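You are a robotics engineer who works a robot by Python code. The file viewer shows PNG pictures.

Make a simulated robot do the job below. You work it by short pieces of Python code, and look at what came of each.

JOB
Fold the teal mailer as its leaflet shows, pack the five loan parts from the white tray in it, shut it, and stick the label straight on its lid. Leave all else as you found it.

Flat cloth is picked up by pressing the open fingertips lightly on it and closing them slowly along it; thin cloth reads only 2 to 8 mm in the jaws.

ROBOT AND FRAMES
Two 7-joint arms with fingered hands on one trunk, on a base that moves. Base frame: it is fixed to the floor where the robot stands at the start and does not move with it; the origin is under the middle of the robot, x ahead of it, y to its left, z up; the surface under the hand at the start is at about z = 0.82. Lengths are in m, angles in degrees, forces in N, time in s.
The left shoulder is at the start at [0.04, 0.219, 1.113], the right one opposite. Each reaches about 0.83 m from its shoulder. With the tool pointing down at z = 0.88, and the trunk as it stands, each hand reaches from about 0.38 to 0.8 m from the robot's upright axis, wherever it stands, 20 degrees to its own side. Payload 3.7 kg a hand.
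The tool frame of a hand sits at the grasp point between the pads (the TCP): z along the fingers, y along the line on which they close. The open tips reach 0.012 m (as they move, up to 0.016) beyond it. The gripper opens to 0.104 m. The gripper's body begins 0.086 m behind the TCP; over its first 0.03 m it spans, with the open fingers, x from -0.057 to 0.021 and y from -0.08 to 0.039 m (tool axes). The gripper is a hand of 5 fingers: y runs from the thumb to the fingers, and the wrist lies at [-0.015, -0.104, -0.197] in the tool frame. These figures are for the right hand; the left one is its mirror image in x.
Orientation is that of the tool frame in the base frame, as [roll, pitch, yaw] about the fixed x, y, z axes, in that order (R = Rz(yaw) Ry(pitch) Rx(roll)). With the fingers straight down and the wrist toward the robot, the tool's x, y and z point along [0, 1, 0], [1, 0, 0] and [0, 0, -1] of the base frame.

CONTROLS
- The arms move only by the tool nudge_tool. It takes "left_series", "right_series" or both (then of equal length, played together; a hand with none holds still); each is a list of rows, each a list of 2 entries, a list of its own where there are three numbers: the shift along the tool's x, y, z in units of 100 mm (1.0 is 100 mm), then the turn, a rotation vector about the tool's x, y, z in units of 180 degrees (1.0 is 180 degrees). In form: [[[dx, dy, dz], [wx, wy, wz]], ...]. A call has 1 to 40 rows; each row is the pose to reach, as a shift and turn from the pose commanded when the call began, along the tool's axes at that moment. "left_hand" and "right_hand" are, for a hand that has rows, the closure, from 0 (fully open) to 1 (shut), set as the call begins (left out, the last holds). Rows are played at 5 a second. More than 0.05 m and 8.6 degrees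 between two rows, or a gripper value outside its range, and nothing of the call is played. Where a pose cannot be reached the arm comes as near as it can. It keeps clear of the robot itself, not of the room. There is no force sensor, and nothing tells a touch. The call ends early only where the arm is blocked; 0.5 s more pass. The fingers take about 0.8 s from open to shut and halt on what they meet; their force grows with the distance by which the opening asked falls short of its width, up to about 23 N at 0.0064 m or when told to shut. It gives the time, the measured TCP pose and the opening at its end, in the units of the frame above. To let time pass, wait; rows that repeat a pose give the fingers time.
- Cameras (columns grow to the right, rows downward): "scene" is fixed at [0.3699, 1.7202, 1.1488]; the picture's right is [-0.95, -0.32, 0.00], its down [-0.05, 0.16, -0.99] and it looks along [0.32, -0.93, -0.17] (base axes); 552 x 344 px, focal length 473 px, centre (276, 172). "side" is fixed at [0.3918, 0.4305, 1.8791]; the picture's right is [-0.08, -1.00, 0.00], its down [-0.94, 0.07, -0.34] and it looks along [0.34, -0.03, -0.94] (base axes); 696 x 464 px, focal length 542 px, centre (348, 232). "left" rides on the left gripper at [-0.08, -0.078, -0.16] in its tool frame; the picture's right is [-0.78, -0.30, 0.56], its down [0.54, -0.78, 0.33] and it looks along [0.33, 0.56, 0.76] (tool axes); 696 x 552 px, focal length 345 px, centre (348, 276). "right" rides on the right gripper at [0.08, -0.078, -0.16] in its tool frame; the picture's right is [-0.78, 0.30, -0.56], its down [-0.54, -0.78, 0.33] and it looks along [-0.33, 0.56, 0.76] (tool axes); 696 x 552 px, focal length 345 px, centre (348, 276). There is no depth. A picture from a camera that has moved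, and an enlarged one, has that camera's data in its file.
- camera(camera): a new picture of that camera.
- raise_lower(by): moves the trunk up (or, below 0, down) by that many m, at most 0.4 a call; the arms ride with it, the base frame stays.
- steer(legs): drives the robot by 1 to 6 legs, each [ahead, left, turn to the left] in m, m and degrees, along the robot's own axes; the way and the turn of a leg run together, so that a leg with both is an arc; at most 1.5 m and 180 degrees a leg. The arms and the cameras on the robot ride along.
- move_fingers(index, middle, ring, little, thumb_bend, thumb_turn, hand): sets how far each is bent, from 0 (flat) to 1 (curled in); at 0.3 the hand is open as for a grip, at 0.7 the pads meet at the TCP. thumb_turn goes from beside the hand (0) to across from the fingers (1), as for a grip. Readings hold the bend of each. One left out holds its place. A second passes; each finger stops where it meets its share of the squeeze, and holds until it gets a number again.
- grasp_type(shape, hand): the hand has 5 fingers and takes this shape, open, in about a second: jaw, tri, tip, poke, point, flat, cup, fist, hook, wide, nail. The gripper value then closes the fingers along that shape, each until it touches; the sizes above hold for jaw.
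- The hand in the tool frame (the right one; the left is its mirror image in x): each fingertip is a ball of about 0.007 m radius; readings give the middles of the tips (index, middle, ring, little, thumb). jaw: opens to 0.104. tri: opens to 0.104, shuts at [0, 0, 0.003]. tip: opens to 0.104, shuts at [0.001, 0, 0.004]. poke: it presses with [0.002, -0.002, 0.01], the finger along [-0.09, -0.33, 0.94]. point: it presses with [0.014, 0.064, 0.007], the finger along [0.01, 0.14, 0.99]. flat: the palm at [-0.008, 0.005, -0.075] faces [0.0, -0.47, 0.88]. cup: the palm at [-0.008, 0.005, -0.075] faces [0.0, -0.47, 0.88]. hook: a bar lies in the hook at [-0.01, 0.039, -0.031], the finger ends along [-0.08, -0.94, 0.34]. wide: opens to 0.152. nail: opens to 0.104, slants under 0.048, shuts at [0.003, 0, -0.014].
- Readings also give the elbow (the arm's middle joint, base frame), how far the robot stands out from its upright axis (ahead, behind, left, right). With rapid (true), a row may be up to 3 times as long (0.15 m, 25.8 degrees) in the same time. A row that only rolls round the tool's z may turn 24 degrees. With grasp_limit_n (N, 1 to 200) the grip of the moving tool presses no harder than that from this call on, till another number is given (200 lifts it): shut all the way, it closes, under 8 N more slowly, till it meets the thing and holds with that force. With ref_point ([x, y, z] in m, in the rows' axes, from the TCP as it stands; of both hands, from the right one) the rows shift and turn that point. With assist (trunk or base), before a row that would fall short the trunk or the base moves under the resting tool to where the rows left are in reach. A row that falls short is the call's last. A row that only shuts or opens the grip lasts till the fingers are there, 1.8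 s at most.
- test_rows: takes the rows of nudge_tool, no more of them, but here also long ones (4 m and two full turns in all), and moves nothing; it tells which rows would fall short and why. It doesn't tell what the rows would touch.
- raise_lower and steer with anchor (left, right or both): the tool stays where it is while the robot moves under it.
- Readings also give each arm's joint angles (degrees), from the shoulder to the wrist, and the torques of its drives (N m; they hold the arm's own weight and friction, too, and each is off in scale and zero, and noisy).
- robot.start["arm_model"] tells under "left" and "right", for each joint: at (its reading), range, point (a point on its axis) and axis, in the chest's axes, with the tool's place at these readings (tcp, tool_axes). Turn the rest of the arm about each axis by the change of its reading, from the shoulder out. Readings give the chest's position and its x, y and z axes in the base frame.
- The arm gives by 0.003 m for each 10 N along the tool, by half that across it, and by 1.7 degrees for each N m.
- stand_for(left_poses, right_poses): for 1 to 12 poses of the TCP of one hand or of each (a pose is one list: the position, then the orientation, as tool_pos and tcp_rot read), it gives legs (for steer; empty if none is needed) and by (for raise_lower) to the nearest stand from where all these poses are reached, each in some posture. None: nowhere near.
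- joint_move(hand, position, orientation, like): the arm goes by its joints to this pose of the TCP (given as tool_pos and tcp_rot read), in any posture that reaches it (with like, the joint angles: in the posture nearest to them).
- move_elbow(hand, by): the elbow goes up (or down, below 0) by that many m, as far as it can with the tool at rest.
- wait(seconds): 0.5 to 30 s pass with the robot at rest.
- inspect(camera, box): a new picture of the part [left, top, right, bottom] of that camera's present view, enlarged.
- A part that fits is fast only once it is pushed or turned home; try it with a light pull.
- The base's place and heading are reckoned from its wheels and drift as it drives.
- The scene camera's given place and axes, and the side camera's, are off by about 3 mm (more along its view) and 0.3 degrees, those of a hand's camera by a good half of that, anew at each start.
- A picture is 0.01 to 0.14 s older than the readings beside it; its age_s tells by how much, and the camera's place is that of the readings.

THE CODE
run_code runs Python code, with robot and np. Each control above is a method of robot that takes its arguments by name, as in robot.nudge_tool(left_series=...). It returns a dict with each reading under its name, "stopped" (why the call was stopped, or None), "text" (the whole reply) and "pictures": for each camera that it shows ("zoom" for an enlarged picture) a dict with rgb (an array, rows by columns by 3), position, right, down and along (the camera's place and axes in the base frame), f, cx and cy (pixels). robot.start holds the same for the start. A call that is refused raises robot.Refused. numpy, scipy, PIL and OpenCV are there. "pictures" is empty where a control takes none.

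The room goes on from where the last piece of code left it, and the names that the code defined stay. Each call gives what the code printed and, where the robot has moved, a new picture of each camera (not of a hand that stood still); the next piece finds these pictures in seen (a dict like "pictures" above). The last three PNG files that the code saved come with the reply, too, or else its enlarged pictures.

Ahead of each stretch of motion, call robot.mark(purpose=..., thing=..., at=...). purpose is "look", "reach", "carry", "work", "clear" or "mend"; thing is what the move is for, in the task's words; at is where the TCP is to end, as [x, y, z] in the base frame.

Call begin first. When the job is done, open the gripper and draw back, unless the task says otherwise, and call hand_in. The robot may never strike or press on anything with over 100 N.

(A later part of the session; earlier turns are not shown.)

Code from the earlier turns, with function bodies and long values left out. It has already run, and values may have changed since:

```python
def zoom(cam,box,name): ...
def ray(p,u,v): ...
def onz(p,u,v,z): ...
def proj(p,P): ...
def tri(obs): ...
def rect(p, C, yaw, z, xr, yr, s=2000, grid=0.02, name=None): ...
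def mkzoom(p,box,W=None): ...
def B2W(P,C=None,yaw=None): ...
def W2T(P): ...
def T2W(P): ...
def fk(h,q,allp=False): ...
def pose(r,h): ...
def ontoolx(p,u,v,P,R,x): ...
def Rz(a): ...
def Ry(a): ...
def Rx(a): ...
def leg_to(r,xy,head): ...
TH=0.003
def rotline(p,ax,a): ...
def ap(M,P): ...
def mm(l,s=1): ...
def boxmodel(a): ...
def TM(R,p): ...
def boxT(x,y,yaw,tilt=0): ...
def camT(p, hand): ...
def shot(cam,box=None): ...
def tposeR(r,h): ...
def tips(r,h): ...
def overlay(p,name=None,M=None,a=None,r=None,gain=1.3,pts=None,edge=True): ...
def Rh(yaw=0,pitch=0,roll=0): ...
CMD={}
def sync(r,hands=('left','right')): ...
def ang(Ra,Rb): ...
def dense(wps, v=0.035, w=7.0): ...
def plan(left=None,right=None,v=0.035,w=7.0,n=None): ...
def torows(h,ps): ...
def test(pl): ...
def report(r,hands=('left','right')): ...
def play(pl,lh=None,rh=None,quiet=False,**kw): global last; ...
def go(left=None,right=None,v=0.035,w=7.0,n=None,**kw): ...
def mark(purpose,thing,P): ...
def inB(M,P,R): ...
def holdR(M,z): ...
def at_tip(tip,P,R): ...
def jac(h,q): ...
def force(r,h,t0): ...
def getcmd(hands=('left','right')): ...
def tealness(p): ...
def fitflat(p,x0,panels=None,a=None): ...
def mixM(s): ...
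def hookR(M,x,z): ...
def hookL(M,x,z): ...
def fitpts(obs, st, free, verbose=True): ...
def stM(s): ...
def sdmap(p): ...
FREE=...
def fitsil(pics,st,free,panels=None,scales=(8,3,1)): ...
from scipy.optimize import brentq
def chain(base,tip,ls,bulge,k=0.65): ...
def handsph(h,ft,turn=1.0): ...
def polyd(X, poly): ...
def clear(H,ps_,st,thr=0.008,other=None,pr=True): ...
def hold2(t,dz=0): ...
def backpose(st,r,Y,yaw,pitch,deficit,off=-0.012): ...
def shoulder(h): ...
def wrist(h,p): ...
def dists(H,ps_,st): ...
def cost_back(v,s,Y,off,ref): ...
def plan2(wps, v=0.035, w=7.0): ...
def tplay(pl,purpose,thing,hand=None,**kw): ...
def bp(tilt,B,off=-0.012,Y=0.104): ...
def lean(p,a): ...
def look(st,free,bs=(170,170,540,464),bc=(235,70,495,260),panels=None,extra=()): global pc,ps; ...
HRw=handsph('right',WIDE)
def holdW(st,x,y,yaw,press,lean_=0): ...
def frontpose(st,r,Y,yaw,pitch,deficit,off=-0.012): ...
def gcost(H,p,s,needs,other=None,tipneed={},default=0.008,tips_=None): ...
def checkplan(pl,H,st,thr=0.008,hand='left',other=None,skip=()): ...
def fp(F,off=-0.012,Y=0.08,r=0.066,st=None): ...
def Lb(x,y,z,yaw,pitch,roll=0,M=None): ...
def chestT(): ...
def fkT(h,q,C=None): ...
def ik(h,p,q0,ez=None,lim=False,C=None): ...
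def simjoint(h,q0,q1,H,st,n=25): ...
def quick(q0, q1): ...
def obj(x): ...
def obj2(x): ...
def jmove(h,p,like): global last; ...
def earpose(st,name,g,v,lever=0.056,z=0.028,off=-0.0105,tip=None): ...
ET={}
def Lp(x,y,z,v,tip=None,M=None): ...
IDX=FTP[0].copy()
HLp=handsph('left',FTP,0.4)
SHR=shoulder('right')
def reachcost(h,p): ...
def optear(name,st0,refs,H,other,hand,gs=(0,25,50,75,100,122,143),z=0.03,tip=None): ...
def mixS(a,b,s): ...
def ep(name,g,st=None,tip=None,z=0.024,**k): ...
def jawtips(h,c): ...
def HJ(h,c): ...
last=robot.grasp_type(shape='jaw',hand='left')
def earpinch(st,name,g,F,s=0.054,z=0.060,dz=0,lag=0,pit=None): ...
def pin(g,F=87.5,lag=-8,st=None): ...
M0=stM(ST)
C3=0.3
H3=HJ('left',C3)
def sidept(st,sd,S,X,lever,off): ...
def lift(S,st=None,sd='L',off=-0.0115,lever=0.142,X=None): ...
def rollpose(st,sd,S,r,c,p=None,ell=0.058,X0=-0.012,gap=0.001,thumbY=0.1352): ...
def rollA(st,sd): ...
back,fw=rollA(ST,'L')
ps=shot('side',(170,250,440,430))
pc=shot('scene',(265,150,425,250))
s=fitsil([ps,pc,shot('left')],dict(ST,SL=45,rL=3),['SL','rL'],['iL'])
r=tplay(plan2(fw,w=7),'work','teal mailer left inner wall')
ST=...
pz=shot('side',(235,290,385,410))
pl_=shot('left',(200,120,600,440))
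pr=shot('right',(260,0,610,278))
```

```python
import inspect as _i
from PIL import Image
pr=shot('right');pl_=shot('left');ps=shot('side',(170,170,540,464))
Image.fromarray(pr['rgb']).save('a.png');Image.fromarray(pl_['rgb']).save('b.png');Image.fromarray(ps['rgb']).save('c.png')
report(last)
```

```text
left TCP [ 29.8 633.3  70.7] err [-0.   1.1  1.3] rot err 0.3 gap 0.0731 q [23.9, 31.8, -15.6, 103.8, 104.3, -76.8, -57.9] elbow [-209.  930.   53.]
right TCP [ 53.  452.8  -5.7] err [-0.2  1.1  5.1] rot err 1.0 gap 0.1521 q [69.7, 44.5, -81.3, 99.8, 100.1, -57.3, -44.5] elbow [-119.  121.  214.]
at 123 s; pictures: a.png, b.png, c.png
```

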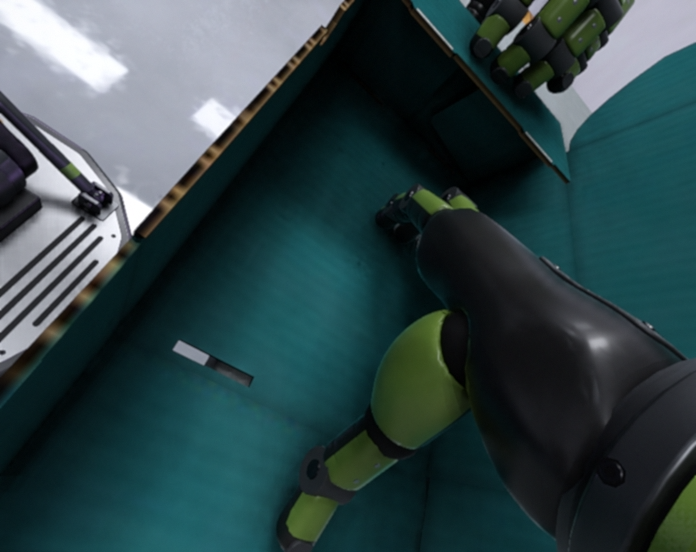

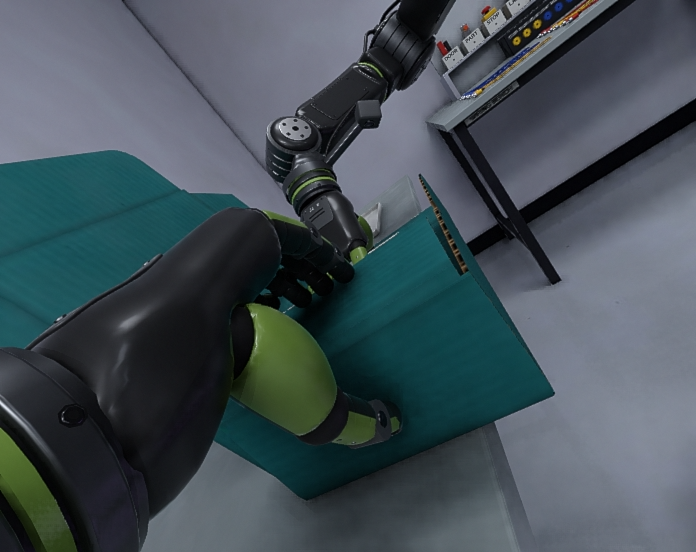

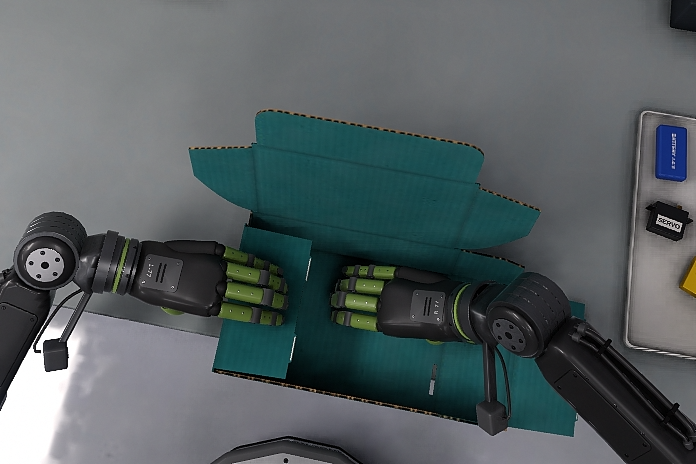

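```python
M0=stM(ST)
print(ap(np.linalg.inv(M0),CMD['left'][0])*1e3)
def RP(Y,Z,p,sd='L',X=-12,M=None):
    M=M0 if M is None else M;sy=1 if sd=='L' else -1
    return inB(M,np.array([X,sy*Y,Z])/1e3,Rh(-sy*90,p))
wps=[RP(101,58,20),RP(105,50,15),RP(108,47,10),RP(115,40,4),RP(122,33,0)]
pl=plan2([dict(left=w,v=.008,w=5) for w in wps])
print(len(pl['left']))
r=tplay(pl,'work','left inner wall of the mailer',lh=1.0,grasp_limit_n=7)
print(ap(np.linalg.inv(M0),tips(r,'left'))*1e3)
```

```text
[-12.0536 100.7859  66.4358]
9
!!! stopped in row 9 (left hand): the arm was blocked; the commanded pose is now the measured one clock: 125.8
left_tool_pos: [0.505, 0.5264, 0.8907]
left_tcp_rot: [170.7, -1.6, -15.0]
left_finger_gap: 0.0549
left_shape: jaw
left_bend: [0.46, 0.44, 0.44, 0.51, 0.54, 1.0]
left_fingertips: [[-0.0064, 0.038, 0.0036], [0.0114, 0.0415, 0.0039], [0.027, 0.0417, 0.0008], [0.0431, 0.0353, -0.0135], [-0.0008, -0.0268, 0.0013]]
left_joint angles: [40.8, 34.6, -30.1, 109.7, 86.7, -86.4, -38.5]
left_joint torques: [8.57, 5.76, 2.22, 2.19, -0.91, -0.92, -0.33]
left_elbow: [0.4064, 0.8604, 0.9221]
right_tool_pos: [0.4771, 0.3407, 0.8157]
right_tcp_rot: [178.8, 0.6, 164.8]
right_finger_gap: 0.1513
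right_shape: wide
right_bend: [0.15, 0.17, 0.13, 0.0, 0.0, 1.0]
right_fingertips: [[0.0061, 0.0815, -0.0152], [-0.009, 0.0817, -0.0116], [-0.0277, 0.0828, -0.0169], [-0.0458, 0.0772, -0.0387], [0.0018, -0.0846, -0.0166]]
right_joint angles: [69.6, 44.6, -81.1, 100.0, 99.9, -56.9, -44.3]
right_joint torques: [11.92, 2.06, 5.02, -0.96, 0.01, 0.15, -0.2]
right_elbow: [0.2218, 0.0632, 1.0345]
left joints allow a turn about the tool's z of: [160.0, -100.0]
trunk travel left (down, up): [-0.351, 0.121]
robot x, y, heading: [0.0824, 0.5473, -15.5]
stands out: [0.505, 0.374, 0.468, 0.498]
chest position: [0.0826, 0.5474, 1.1128]
chest axes: [[0.9632, -0.2689, -0.0008], [0.2689, 0.9632, 0.0002], [0.0007, -0.0004, 1.0]]
stopped in row 9 (left hand): the arm was blocked; the commanded pose is now the measured one
left TCP [ 32.9 639.4  70.7] err [  3.1 -14.   34.7] rot err 9.4 gap 0.0549 q [40.8, 34.6, -30.1, 109.7, 86.7, -86.4, -38.5] elbow [-149.  936.  102.]
right TCP [ 54.1 452.8  -4.3] err [0.8 1.1 6.5] rot err 1.4 gap 0.1513 q [69.6, 44.6, -81.1, 100.0, 99.9, -56.9, -44.3] elbow [-121.  119.  215.]
Traceback (most recent call last):
  File "code81", line 9, in <module>
    r=tplay(pl,'work','left inner wall of the mailer',lh=1.0,grasp_limit_n=7)
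  File "code35", line 24, in tplay
    mark(purpose,thing,pl[hand or list(pl)[0]][-1][0]);return play(pl,**kw)
                                                              ~~~~^^^^^^^^^
  File "code17", line 57, in play
    print('!!!',r['stopped'],r['text']);report(r);sync(r,pl.keys());raise RuntimeError('stopped')
                                                                    ^^^^^^^^^^^^^^^^^^^^^^^^^^^^^
RuntimeError: stopped
at 126 s; pictures: scene, left, side
```

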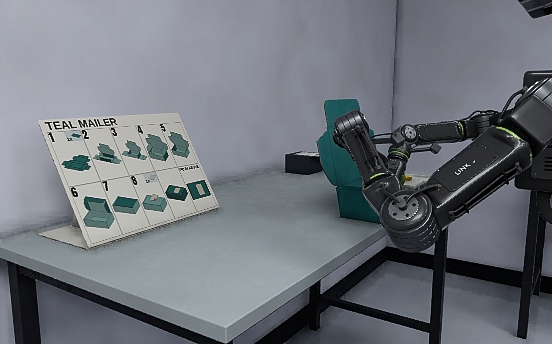

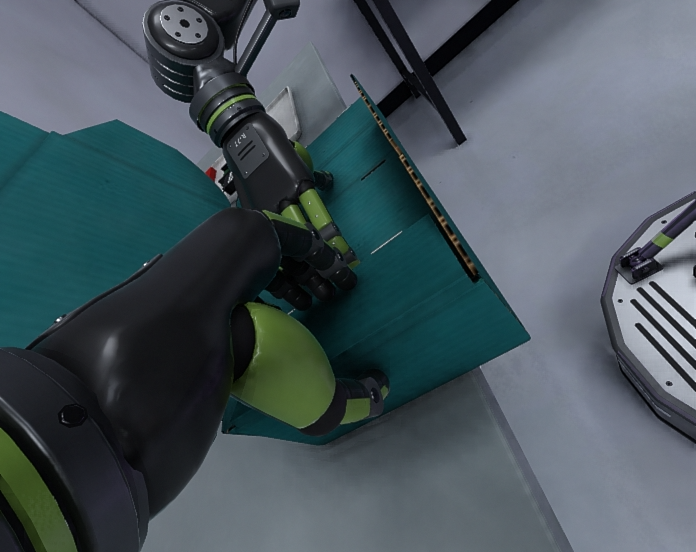

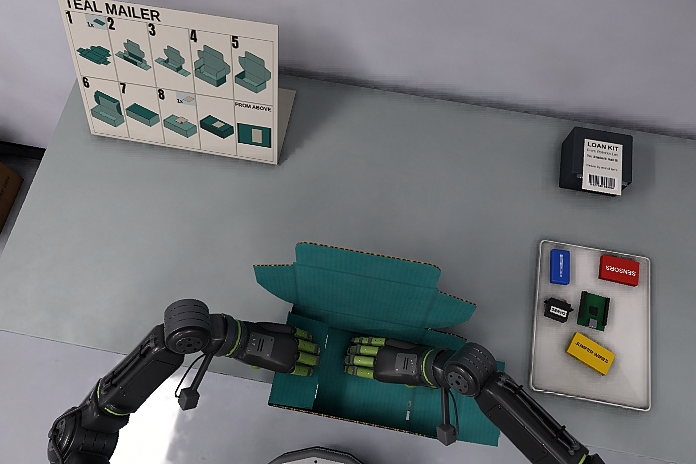

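```python
pr=shot('right',(250,0,650,300));pl_=shot('left',(200,50,600,450));ps=shot('side',(230,270,420,440))
def sv(p,name,g=0.6):
    a=(np.clip(p['rgb']/255.,0,1)**g*255).astype(np.uint8);Image.fromarray(a).save(name)
sv(pr,'a.png');sv(pl_,'b.png');sv(ps,'c.png')
print((ap(np.linalg.inv(M0),tips(last,'left'))*1e3).round(1))
```

```text
[[-15.7  69.9  70.1]
 [  2.1  66.3  70.9]
 [ 17.6  66.5  74.4]
 [ 33.3  75.1  87.9]
 [ -9.5 134.2  62.1]]
at 126 s; pictures: a.png, b.png, c.png
```

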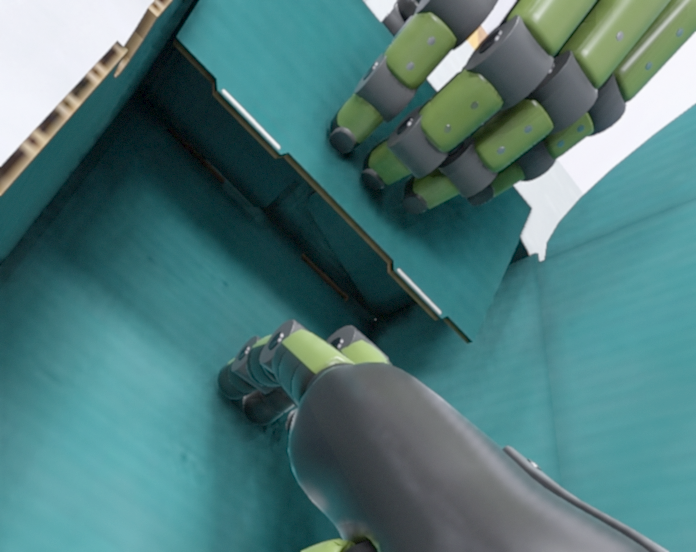

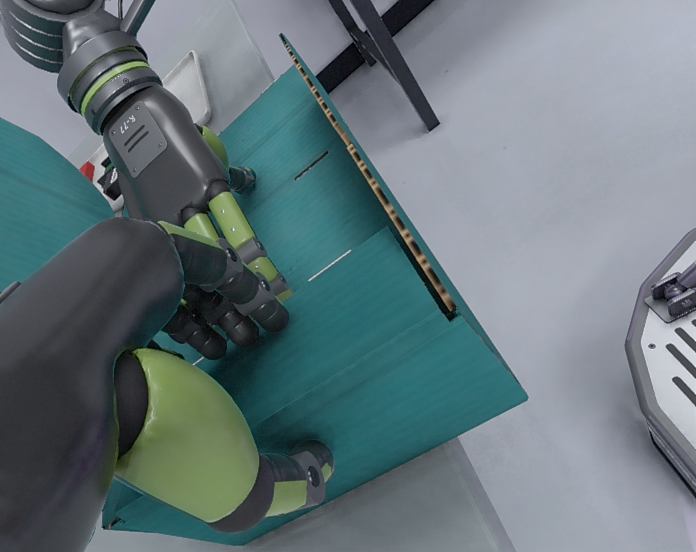

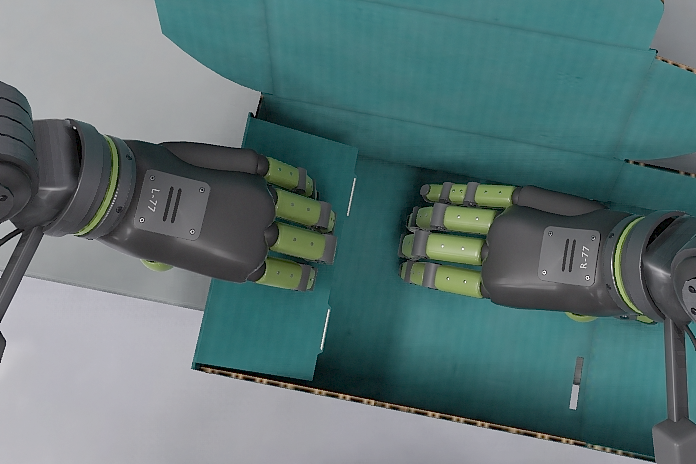

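```python
pr=shot('right',(320,20,520,190));ps=shot('side',(270,290,350,350));pc=shot('scene',(320,160,400,230))
sv(pr,'a.png',0.42);sv(ps,'b.png');sv(pc,'c.png')
print(robot.start['arm_model']['left'])
```

```text
{'at': [-3.01, 64.82, 40.06, 125.68, 72.81, -98.79, 17.97], 'range': [[-66.0, 170.0], [-23.0, 147.0], [-147.0, 147.0], [2.0, 144.0], [-164.0, 164.0], [-115.0, 115.0], [-172.0, 172.0]], 'point': [[0.0388, 0.1485, 0.0009], [0.0388, 0.2171, 0.001], [0.0367, 0.3033, -0.0392], [0.0478, 0.5098, -0.1223], [0.1183, 0.499, -0.0584], [0.2493, 0.4379, 0.0785], [0.2825, 0.438, 0.0346]], 'axis': [[0.0, -1.0, -0.0019], [0.9987, 0.0001, -0.0515], [0.0219, -0.9058, 0.4232], [0.6071, -0.3242, -0.7255], [-0.658, 0.3068, -0.6877], [-0.2463, -0.9507, -0.1885], [-0.6027, -0.0021, 0.798]], 'slides': [False, False, False, False, False, False, False], 'tcp': [0.354, 0.4234, -0.1187], 'tool_axes': [[0.0001, 1.0, 0.0028], [1.0, -0.0001, 0.0011], [0.0011, 0.0028, -1.0]]}
at 126 s; pictures: a.png, b.png, c.png
```

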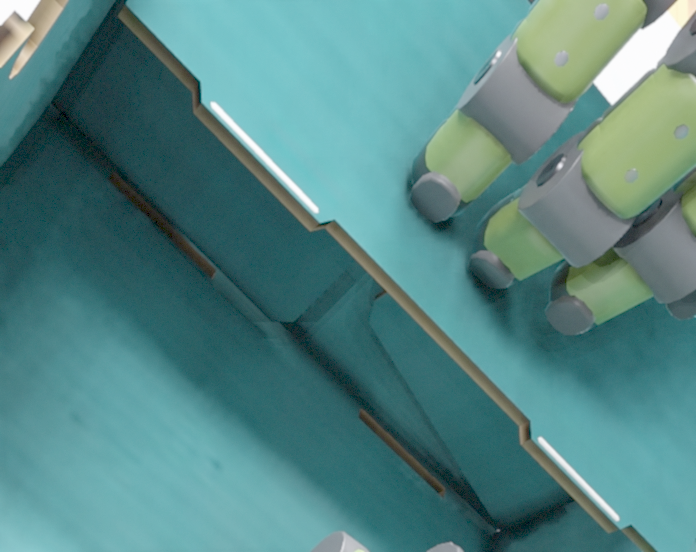

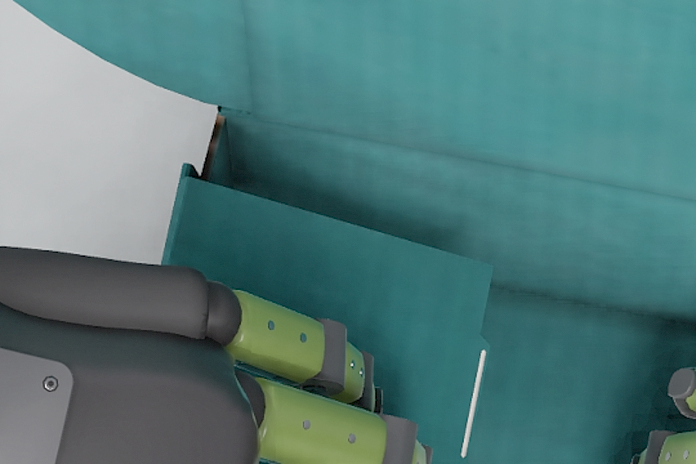

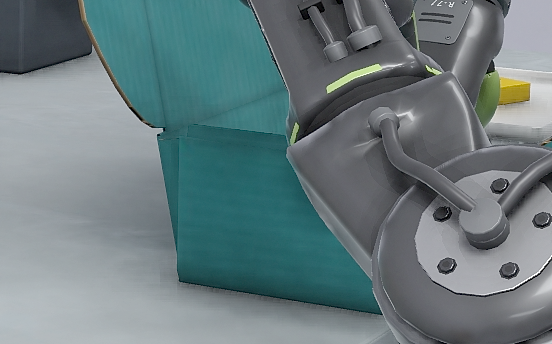

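```python
print({k:{g:v.round(0).tolist() for g,v in T.items()} for k,T in ET.items()})
print(IDX)
print([ (n,(c*1e3).round(0).tolist()) for n,c in zip(HLp[0],HLp[1]) if n.endswith('T')])
print(FREE.keys())
ST['rL']=110
ST=look(ST,['x','y','yaw','B','lid'],panels=[k for k in FREE if k in('tuck','dL','dR','SR','iR','eBR','eFR')])
```

```text
{'eFL': {0: [-70.0, -4.0, 0.0], 25: [-71.0, -4.0, 0.0], 50: [-73.0, -4.0, 0.0], 75: [-75.0, -4.0, 0.0], 100: [-78.0, -4.0, 0.0], 122: [-80.0, -4.0, 0.0], 143: [-82.0, -4.0, -0.0]}, 'eBL': {0: [-99.0, -5.0, -10.0], 25: [-95.0, -4.0, -5.0], 50: [-92.0, -4.0, -2.0], 75: [-89.0, -4.0, -1.0], 100: [-86.0, -4.0, -1.0], 122: [-83.0, -4.0, -0.0], 143: [-78.0, -1.0, -0.0]}}
[-0.0111  0.093  -0.0219]
[('idxT', [-11.0, 93.0, -22.0]), ('midT', [10.0, -13.0, -28.0]), ('ringT', [25.0, -16.0, -31.0]), ('litT', [39.0, -16.0, -39.0]), ('thT', [-37.0, 34.0, -34.0])]
dict_keys(['tuck', 'front', 'dL', 'eBL', 'eFL', 'iL', 'dR', 'eBR', 'eFR', 'iR'])
{'x': 0.0422, 'y': 0.5315, 'yaw': 0.5, 'B': 77.3, 'lid': 0.5} inliers 155
at 126 s; pictures: a.png, b.png
```

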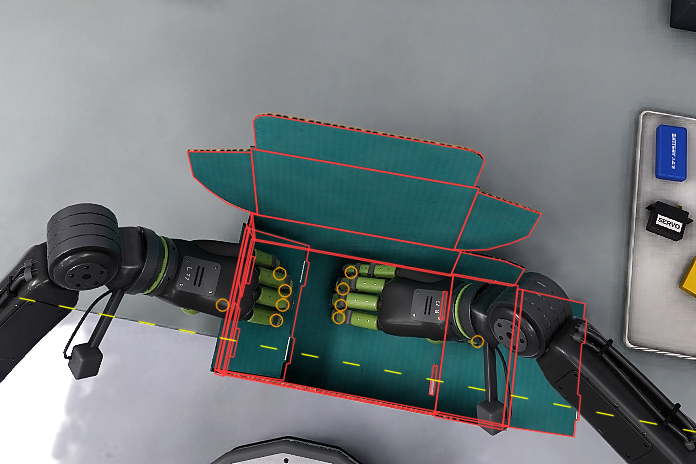

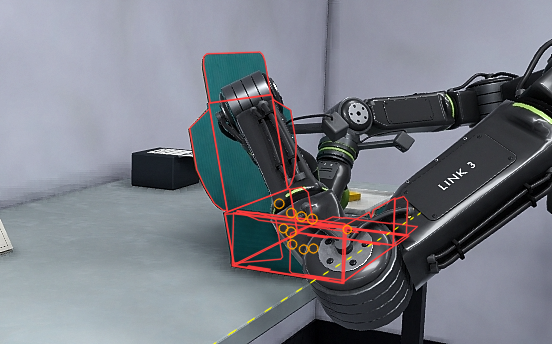

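```python
M0=stM(ST)
HRp=(HLp[0],HLp[1]*[-1,1,1],HLp[2]);IDR=IDX*[-1,1,1]
def dflap(st,h,Y,off,sd='R'):
    A=stM(st)@boxmodel(st)['d'+sd][0];return ap(A,[0.0815+h,Y,off])
vD=(101,-5,4)
def pushpose(st,off=-0.0105,Y=-0.150,h=0.165,v=vD): return at_tip(IDR,dflap(st,h,Y,off),M0[:3,:3]@Rh(*v))
HLn=handsph('left',last['left_fingertips'])
for B,l,d in[(77.3,0,0),(83,4,2),(89,9,5),(91,12,7)]:
    s=dict(ST,B=B,lid=l,dR=d);p=pushpose(s);print(B,(ap(np.linalg.inv(M0),p[0])*1e3).round(0),clear(HRp,p,s,0.012),reachcost('right',p),clear(HLn,CMD['left'],s,0.02))
w1=inB(M0,np.array([0.012,-0.090,0.05]),Rh(91));w2=inB(M0,np.array([0.03,-0.22,0.125]),Rh(96,-2,2))
pl=plan2([dict(right=w1,v=.03),dict(right=w2,v=.045)])
checkplan(pl,HRw,ST,0.012,'right')
r=tplay(pl,'mend','back wall of the mailer')
last=robot.move_fingers(hand='right',index=0,middle=.85,ring=.85,little=.85,thumb_bend=.95,thumb_turn=0)
print(last['right_fingertips'],last['right_bend'],last['left_bend']);report(last)
```

```text
77.3 [ 154. -241.  143.] [('dR', 'idx1', -0.7)] 313.85231754792386 [('eBL', 'thT', 19.5), ('eFL', 'thT', 1.8), ('SL', 'thT', -1.3), ('stL', 'thT', 8.8), ('iL', 'idxT', -1.6)]
83 [ 131. -241.  148.] [('dR', 'idxT', 0.5)] 0.0 [('eBL', 'thT', 15.3), ('eFL', 'thT', 1.8), ('SL', 'thT', -1.3), ('stL', 'thT', 8.8), ('iL', 'idxT', -1.6)]
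89 [ 104. -242.  149.] [('dR', 'idxT', 0.5)] 0.0 [('eBL', 'thT', 10.3), ('eFL', 'thT', 1.8), ('dL', 'flange', 19.3), ('SL', 'thT', -1.3), ('stL', 'thT', 8.8), ('iL', 'idxT', -1.6)]
91 [  93. -242.  148.] [('dR', 'idxT', 0.5)] 0.0 [('lid', 'palm', 14.6), ('eBL', 'thT', 9.1), ('eFL', 'thT', 1.8), ('dL', 'flange', 5.7), ('SL', 'thT', -1.3), ('stL', 'thT', 8.8), ('iL', 'idxT', -1.6)]
right (0, [('floor', 'midT', 6.5), ('SR', 'thT', 6.0), ('table', 'thT', 9.0)])
right rows 8
right TCP [ 73.  311.4 131.1] err [-1.  -0.4  3.1] rot err 0.7 gap 0.1522 q [80.9, 54.8, -70.3, 88.9, 116.7, -86.8, -61.1] elbow [-150.   81.  270.]
[[0.011, 0.096, -0.0246], [-0.0121, 0.0472, -0.0032], [-0.0324, 0.0431, -0.0021], [-0.0559, 0.0438, -0.0149], [0.0212, 0.0009, 0.0002]] [0.0, 0.41, 0.43, 0.42, 0.89, 0.9] [0.48, 0.46, 0.47, 0.54, 0.55, 1.0]
left TCP [ 33.2 639.4  70.8] err [ 0.3 -0.   0.1] rot err 0.7 gap 0.0513 q [40.8, 34.7, -30.5, 109.8, 85.9, -86.5, -38.3] elbow [-149.  940.  106.]
right TCP [ 73.3 311.  130.9] err [-0.7 -0.8  2.9] rot err 0.7 gap 0.0842 q [80.9, 54.8, -70.3, 88.8, 116.7, -86.8, -61.2] elbow [-149.   79.  271.]
at 130 s; pictures: scene, right, left, side
```

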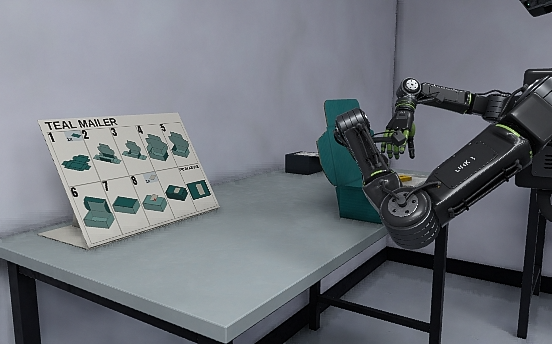

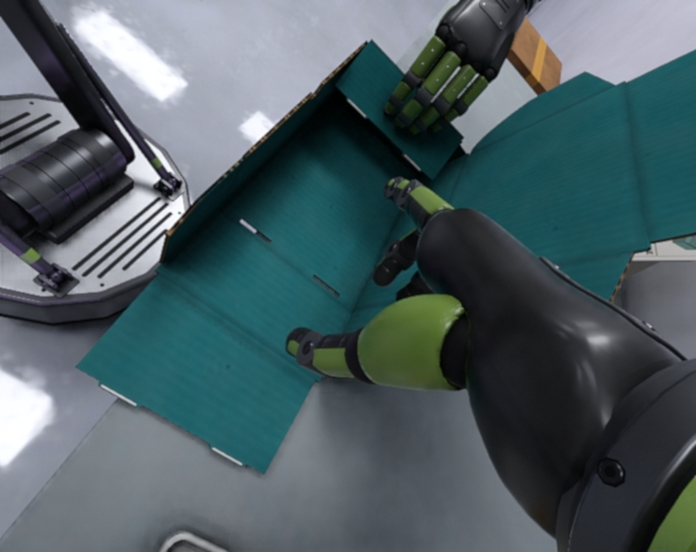

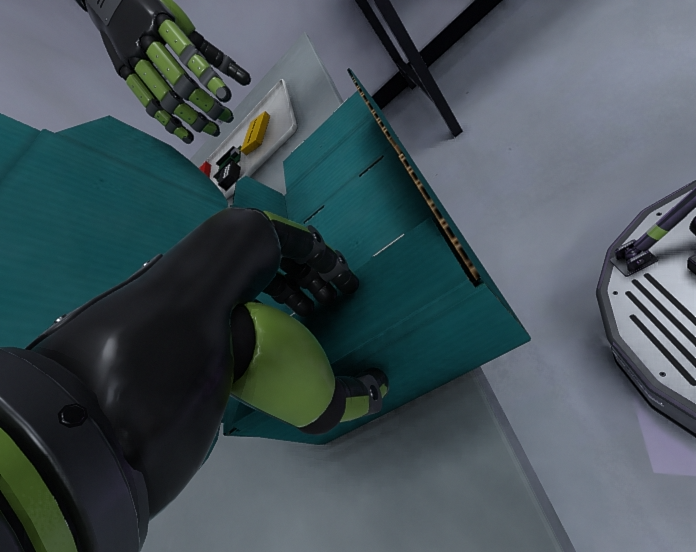

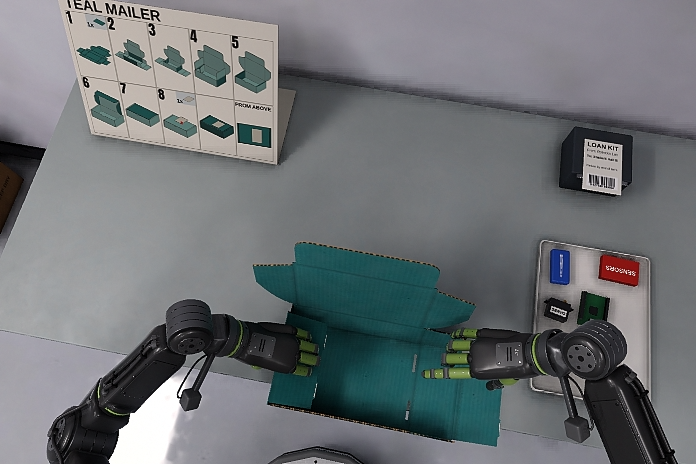

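```python
getcmd()
for vD in[(93,-5,0),(90,-5,0),(93,-5,-5),(93,-5,5)]:
  for B,l,d,off in[(77.3,0,0,-.022),(77.3,0,0,-.0105),(89,9,5,-.0105)]:
    s=dict(ST,B=B,lid=l,dR=d);p=pushpose(s,off,-0.158,0.16,vD);print(vD,B,(ap(np.linalg.inv(M0),p[0])*1e3).round(0),clear(HRp,p,s,0.012),round(np.linalg.norm(wrist('right',p)-SHR),3))
```

```text
left aim-record [ 1.   3.2 -2.6] 1.74 deg res 0.0009
right aim-record [ 0.1 -0.6  2.5] 0.83 deg res 0.0008
(93, -5, 0) 77.3 [ 153. -252.  136.] [('dR', 'idx1', 5.0)] 0.58
(93, -5, 0) 77.3 [ 141. -252.  139.] [('dR', 'idx1', -6.5)] 0.57
(93, -5, 0) 89 [  93. -252.  145.] [('dR', 'idxT', 0.5)] 0.523
(90, -5, 0) 77.3 [ 148. -253.  136.] [('dR', 'idx1', 3.6)] 0.571
(90, -5, 0) 77.3 [ 137. -253.  139.] [('dR', 'idx1', -7.8)] 0.561
(90, -5, 0) 89 [  88. -253.  145.] [('dR', 'idxT', 0.5)] 0.515
(93, -5, -5) 77.3 [ 155. -252.  137.] [('dR', 'idx1', 2.2)] 0.566
(93, -5, -5) 77.3 [ 143. -252.  140.] [('dR', 'idx1', -8.6)] 0.555
(93, -5, -5) 89 [  95. -252.  146.] [('dR', 'idxT', 0.5)] 0.509
(93, -5, 5) 77.3 [ 151. -252.  135.] [('dR', 'idx1', 7.9)] 0.594
(93, -5, 5) 77.3 [ 140. -252.  138.] [('dR', 'idx1', -3.6)] 0.584
(93, -5, 5) 89 [  91. -253.  144.] [('dR', 'idxT', 0.5)] 0.537
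at 130 s; pictures: scene, side
```

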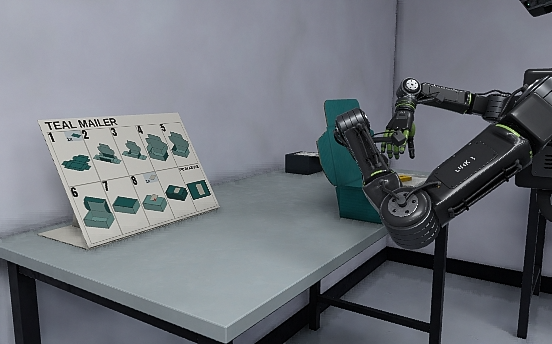

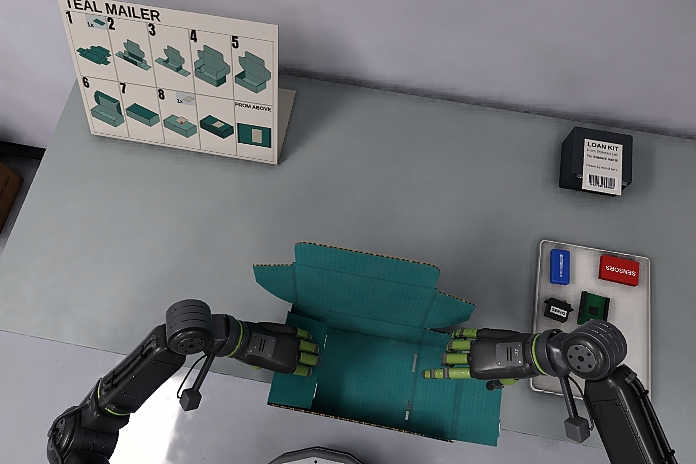

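```python
def PP(B,l,d,off=-.0105,Y=-.156,v=(98,-5,2)): return pushpose(dict(ST,B=B,lid=l,dR=d),off,Y,0.16,v)
wps=[dict(right=PP(77.3,0,0,0.045,-.212,(95,-4,0)),v=.045),dict(right=PP(77.3,0,0,-.018,-.210,(93,-5,0)),v=.035),dict(right=PP(77.3,0,0,-.023,-.165,(93,-5,0)),v=.03),dict(right=PP(80,2,1,v=(96,-5,0)),v=.015),dict(right=PP(86,6,4,v=(100,-5,2)),v=.012)]
pl=plan2(wps);checkplan({'right':pl['right'][:9]},HRp,ST,0.008,'right')
r=tplay(pl,'mend','back wall of the mailer');print(r['right_fingertips'],r['right_bend'],r['left_bend'])
S2=look(dict(ST,B=86,lid=6,dR=4),['x','y','yaw','B','lid','dR'],panels=['tuck','dL','dR','iR','eBR','eFR'])
```

```text
right (6, [('dR', 'idx1', 0.4)])
right (7, [('dR', 'idxT', -5.2)])
right rows 9
right TCP [160.7 285.2 147.7] err [-0.4  0.6  0.3] rot err 0.1 gap 0.056 q [88.5, 38.2, -72.7, 55.7, 112.0, -99.7, -77.5] elbow [-84. 144. 293.]
[[0.0125, 0.0968, -0.0257], [-0.0093, -0.0128, -0.0277], [-0.024, -0.0157, -0.0313], [-0.0351, -0.0117, -0.0298], [0.047, 0.0391, -0.0477]] [0.0, 0.85, 0.85, 0.82, 1.0, 0.33] [0.5, 0.48, 0.48, 0.54, 0.54, 1.0]
{'x': 0.0349, 'y': 0.5355, 'yaw': -4.7, 'B': 78.6, 'lid': 5.8, 'dR': 4.7} inliers 183
at 132 s; pictures: scene, right, left, side, a.png, b.png
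```

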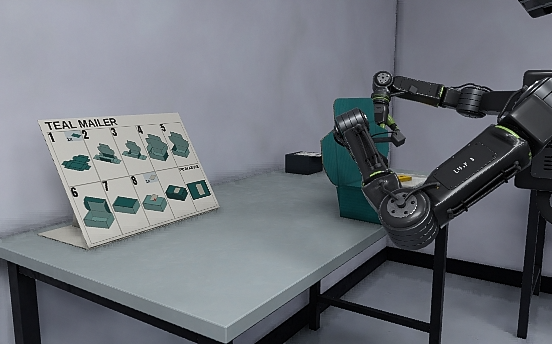

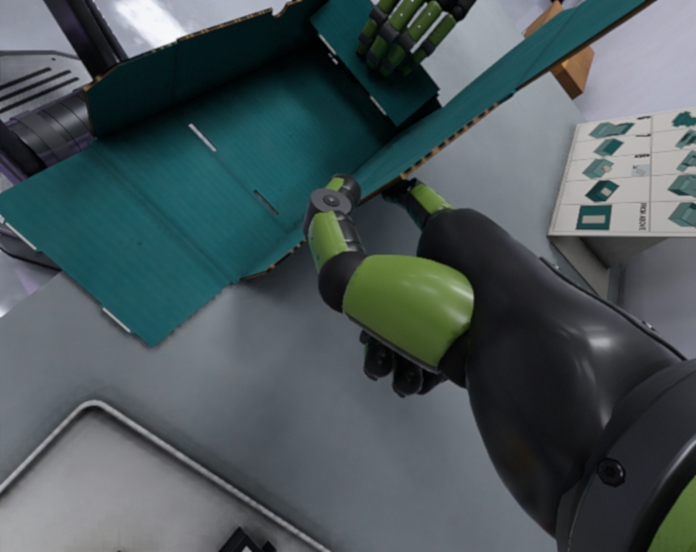

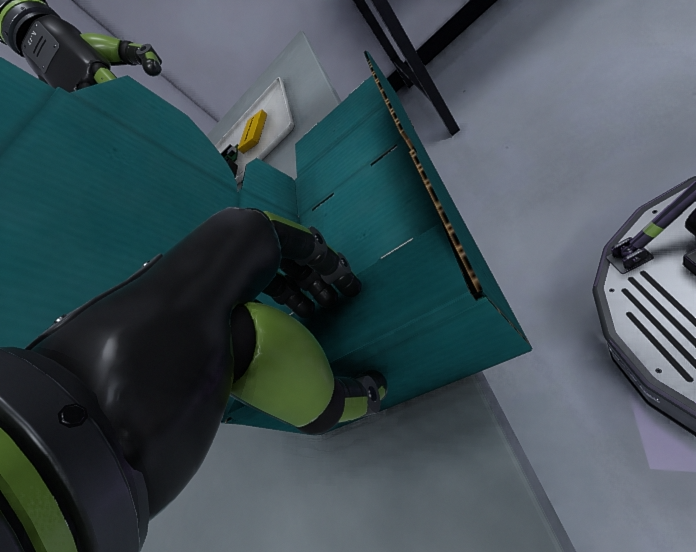

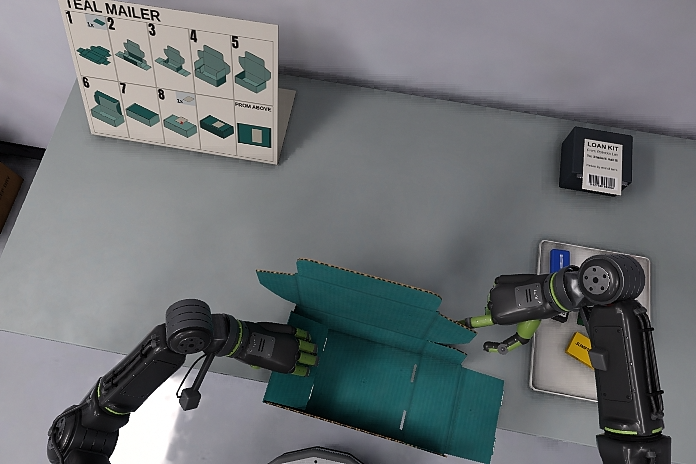

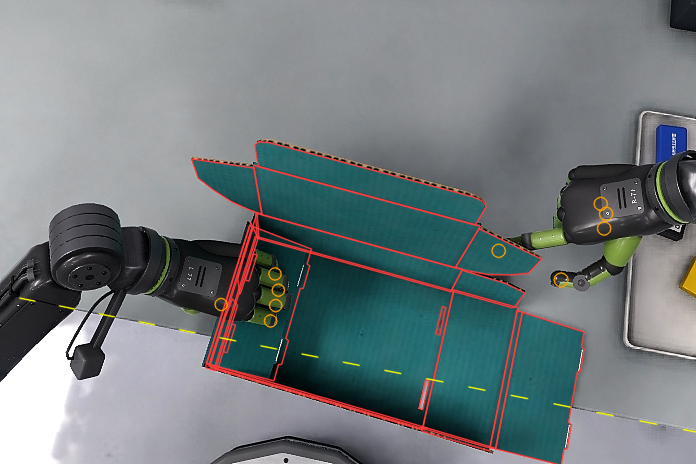

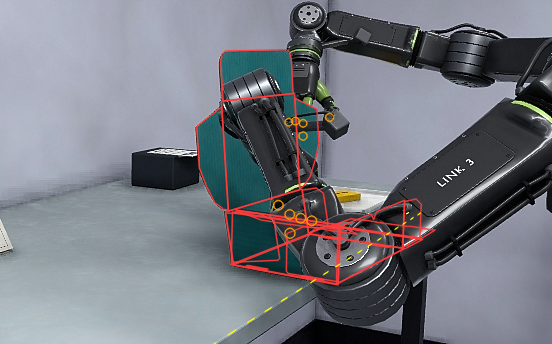

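```python
ST=dict(S2,lid=0.5,dR=0,rL=118);M0=stM(ST)
IDR=np.array(last['right_fingertips'][0]);HRp=handsph('right',last['right_fingertips'],0.33)
def TP(B,l,t=0,off=-.0105,Y=-.088,h=.285,v=(93,12,0)):
    s=dict(ST,B=B,lid=l,tuck=t);A=stM(s)@boxmodel(s)['tuck'][0]
    return s,at_tip(IDR,ap(A,[0.0815+h,Y,off]),M0[:3,:3]@Rh(*v))
q0=last['right_joint angles']
for v in[(93,12,0),(95,25,0),(98,25,0),(98,35,0),(95,25,-8)]:
  for B,l,off in[(78.6,.5,-.02),(87,9,-.0105)]:
    s,p=TP(B,l,0,off,v=v);q,e,el=ik('right',p,q0,ez=0.29,lim=True)
    print(v,B,(p[0]*1e3).round(0),clear(HRp,p,s,0.012),round(np.linalg.norm(wrist('right',p)-SHR),3),q.round(0),round(e,1))
print((ap(np.linalg.inv(M0),tips(last,'left'))*1e3).round(1),(ap(np.linalg.inv(M0),CMD['left'][0])*1e3).round(1))
```

```text
(93, 12, 0) 78.6 [191. 346. 232.] [('tuck', 'idx2', 8.6)] 0.572 [ 87.  32. -53.  50. 111. -98. -64.] 0.0
(93, 12, 0) 87 [110. 352. 241.] [('tuck', 'idxT', 0.5)] 0.496 [ 87.  49. -62.  80. 124. -86. -52.] 0.0
(95, 25, 0) 78.6 [194. 358. 214.] [('tuck', 'idxT', 10.0)] 0.577 [ 88.  36. -70.  47. 136. -88. -75.] 0.0
(95, 25, 0) 87 [113. 365. 222.] [('tuck', 'idxT', 0.5)] 0.499 [ 88.  53. -74.  79. 142. -76. -66.] 0.0
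(98, 25, 0) 78.6 [198. 359. 214.] [('tuck', 'idxT', 10.0)] 0.59 [ 88.  31. -66.  40. 133. -94. -78.] 0.0
(98, 25, 0) 87 [117. 366. 222.] [('tuck', 'idxT', 0.5)] 0.511 [ 88.  50. -74.  75. 142. -79. -68.] 0.0
(98, 35, 0) 78.6 [198. 371. 201.] [('tuck', 'idxT', 10.0)] 0.59 [ 89.  33. -84.  39. 157. -89. -87.] 0.0
(98, 35, 0) 87 [117. 378. 210.] [('tuck', 'idxT', 0.5)] 0.511 [ 89.  52. -84.  75. 158. -73. -80.] 0.0
(95, 25, -8) 78.6 [198. 358. 215.] [('tuck', 'idx2', 8.4)] 0.555 [ 88.  42. -73.  58. 138. -78. -77.] 0.0
(95, 25, -8) 87 [117. 364. 224.] [('tuck', 'idxT', 0.5)] 0.477 [ 88.  57. -74.  86. 139. -68. -68.] 0.0
[[-16.   71.1  68.6]
 [  1.6  70.3  70. ]
 [ 18.3  72.   73.6]
 [ 33.1  79.5  86.6]
 [-13.  131.5  60.9]] [ -9.8 106.7  65.1]
at 132 s; pictures: none, as the robot has not moved
```

```python
def BP(h,Y,off,v):
    A=M0@boxmodel(ST)['lid'][0];return at_tip(IDR,ap(A,[0.0815+h,Y,off]),M0[:3,:3]@Rh(*v))
wps=[dict(right=BP(.185,-.157,-.017,(102,-2,2)),v=.025),dict(right=BP(.245,-.145,-.021,(96,8,0)),v=.04),dict(right=TP(78.6,.5,0,-.021,v=(94,18,0))[1],v=.04)]
pl=plan2(wps);checkplan(pl,HRp,ST,0.006,'right')
r=tplay(pl,'mend','back wall of the mailer')
b=r['left_bend'];print(b)
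last=robot.move_fingers(hand='left',index=b[0],middle=b[1],ring=b[2],little=b[3],thumb_bend=b[4]+0.01)
print(last['left_bend'])
Lup=(CMD['left'][0]+[0,0,0.005],M0[:3,:3]@Rh(-90,9))
pl=plan2([dict(left=Lup,right=TP(80,1,0,v=(94,18,0))[1],v=.015,n=2),dict(right=TP(85,6,1,v=(96,18,0))[1],v=.015)])
r=tplay(pl,'mend','back wall of the mailer','right');print(r['left_bend'],r['right_fingertips'])
S2=look(dict(ST,B=85,lid=6,tuck=1),['x','y','yaw','B','lid','tuck'],panels=['tuck','dL','dR','iR','eBR','eFR'])
```

```text
right (0, [('dR', 'idxT', -0.6)])
right rows 6
right TCP [195.9 351.3 222.8] err [ 1.9  0.5 -0.4] rot err 0.1 gap 0.0544 q [87.9, 34.7, -63.1, 48.4, 124.6, -92.0, -69.7] elbow [-74. 162. 295.]
[0.52, 0.5, 0.5, 0.56, 0.55, 1.0]
[0.51, 0.49, 0.5, 0.56, 0.56, 1.0]
left TCP [ 33.5 643.4  73.8] err [-0.3  0.8  0.7] rot err 0.2 gap 0.0402 q [42.3, 33.9, -31.0, 106.1, 89.8, -89.1, -43.0] elbow [-143.  937.  112.]
right TCP [135.8 355.9 234. ] err [ 1.  -0.5  1.9] rot err 0.1 gap 0.0512 q [83.6, 45.1, -59.7, 70.6, 127.0, -87.8, -60.5] elbow [-111.  114.  280.]
[0.52, 0.5, 0.5, 0.56, 0.57, 1.0] [[0.012, 0.0959, -0.0245], [-0.0093, -0.0128, -0.0277], [-0.0238, -0.0168, -0.0335], [-0.0355, -0.012, -0.0367], [0.0273, 0.0311, -0.029]]
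{'x': 0.0321, 'y': 0.5352, 'yaw': -5.4, 'B': 87.3, 'lid': 1.6, 'tuck': -1.1} inliers 165
at 138 s; pictures: scene, right, left, side, a.png, b.png
```

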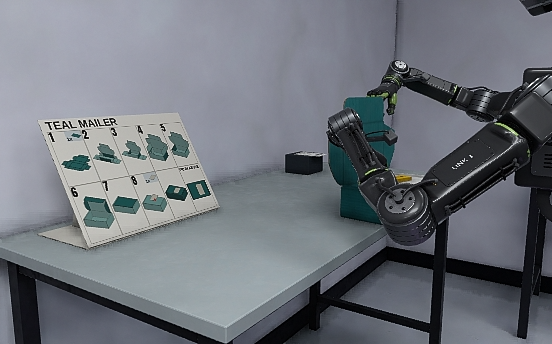

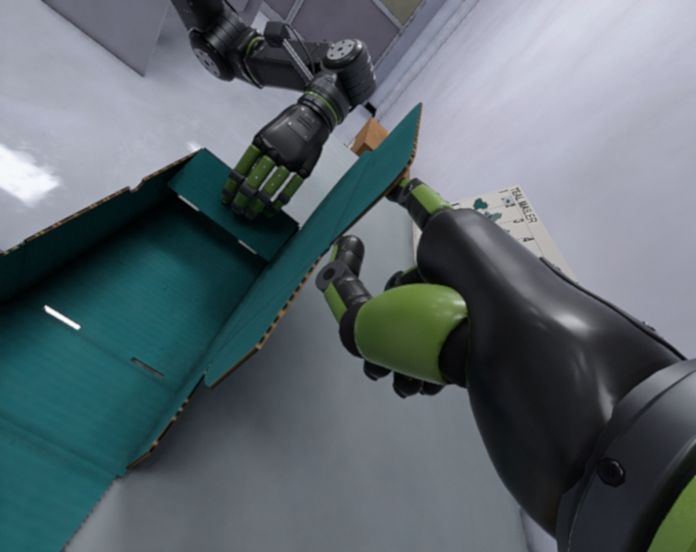

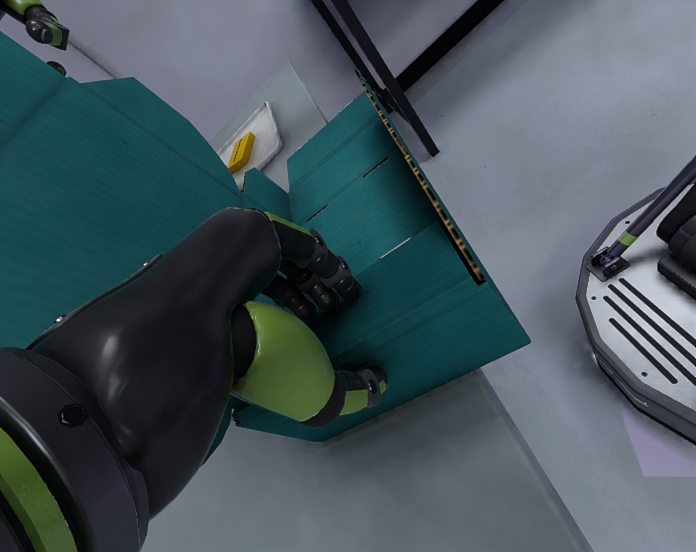

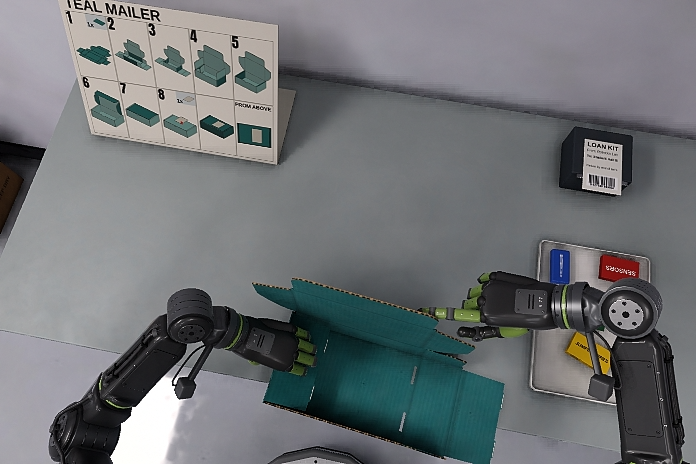

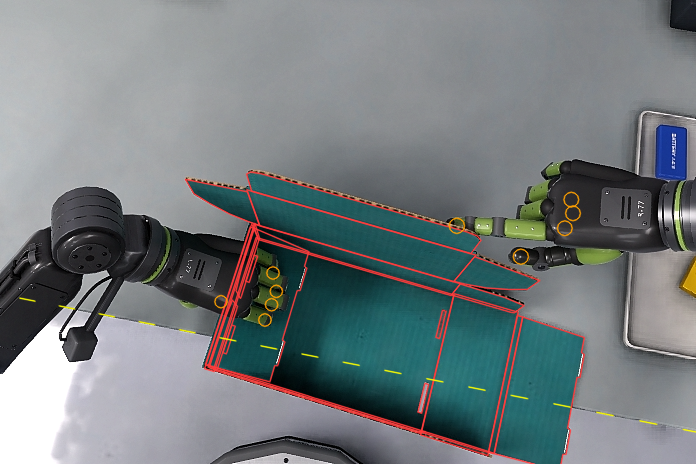

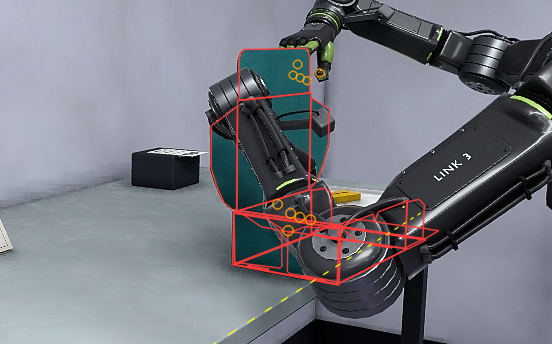

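```python
ST=dict(S2,B=89,lid=2,tuck=0);M0=stM(ST)
print((ap(np.linalg.inv(M0),CMD['left'][0])*1e3).round(1))
Rh2=(CMD['right'][0]+M0[:3,:3]@[-0.009,0,0],CMD['right'][1])
pl=plan2([dict(right=Rh2,n=1.5),dict(left=RP(106,60,9,X=-9),v=.006),dict(left=RP(108,50,8,X=-9),v=.006)])
r=tplay(pl,'work','left inner wall of the mailer','left',lh=1.0,grasp_limit_n=7)
print(r['left_bend']);print((ap(np.linalg.inv(M0),tips(r,'left'))*1e3).round(1))
pr=shot('right',(100,100,380,320));sv(pr,'a.png',.5)
```

```text
[ -8.4 107.1  70.1]
left TCP [ 33.8 643.6  54.4] err [ 0.5 -0.   1.4] rot err 0.1 gap 0.0323 q [40.8, 33.8, -32.2, 105.1, 88.4, -88.5, -45.2] elbow [-148.  933.  106.]
right TCP [125.1 356.5 231.7] err [-0.8 -0.7 -0.4] rot err 0.2 gap 0.0526 q [82.9, 46.3, -59.3, 73.5, 127.2, -87.0, -59.3] elbow [-115.  108.  280.]
[0.58, 0.55, 0.59, 0.59, 0.6, 1.0]
[[-14.6  84.7  50.4]
 [  2.3  81.5  52.3]
 [ 19.3  86.3  54.2]
 [ 34.4  86.5  68. ]
 [ -8.5 125.1  46.9]]
at 139 s; pictures: scene, right, left, side, a.png
```

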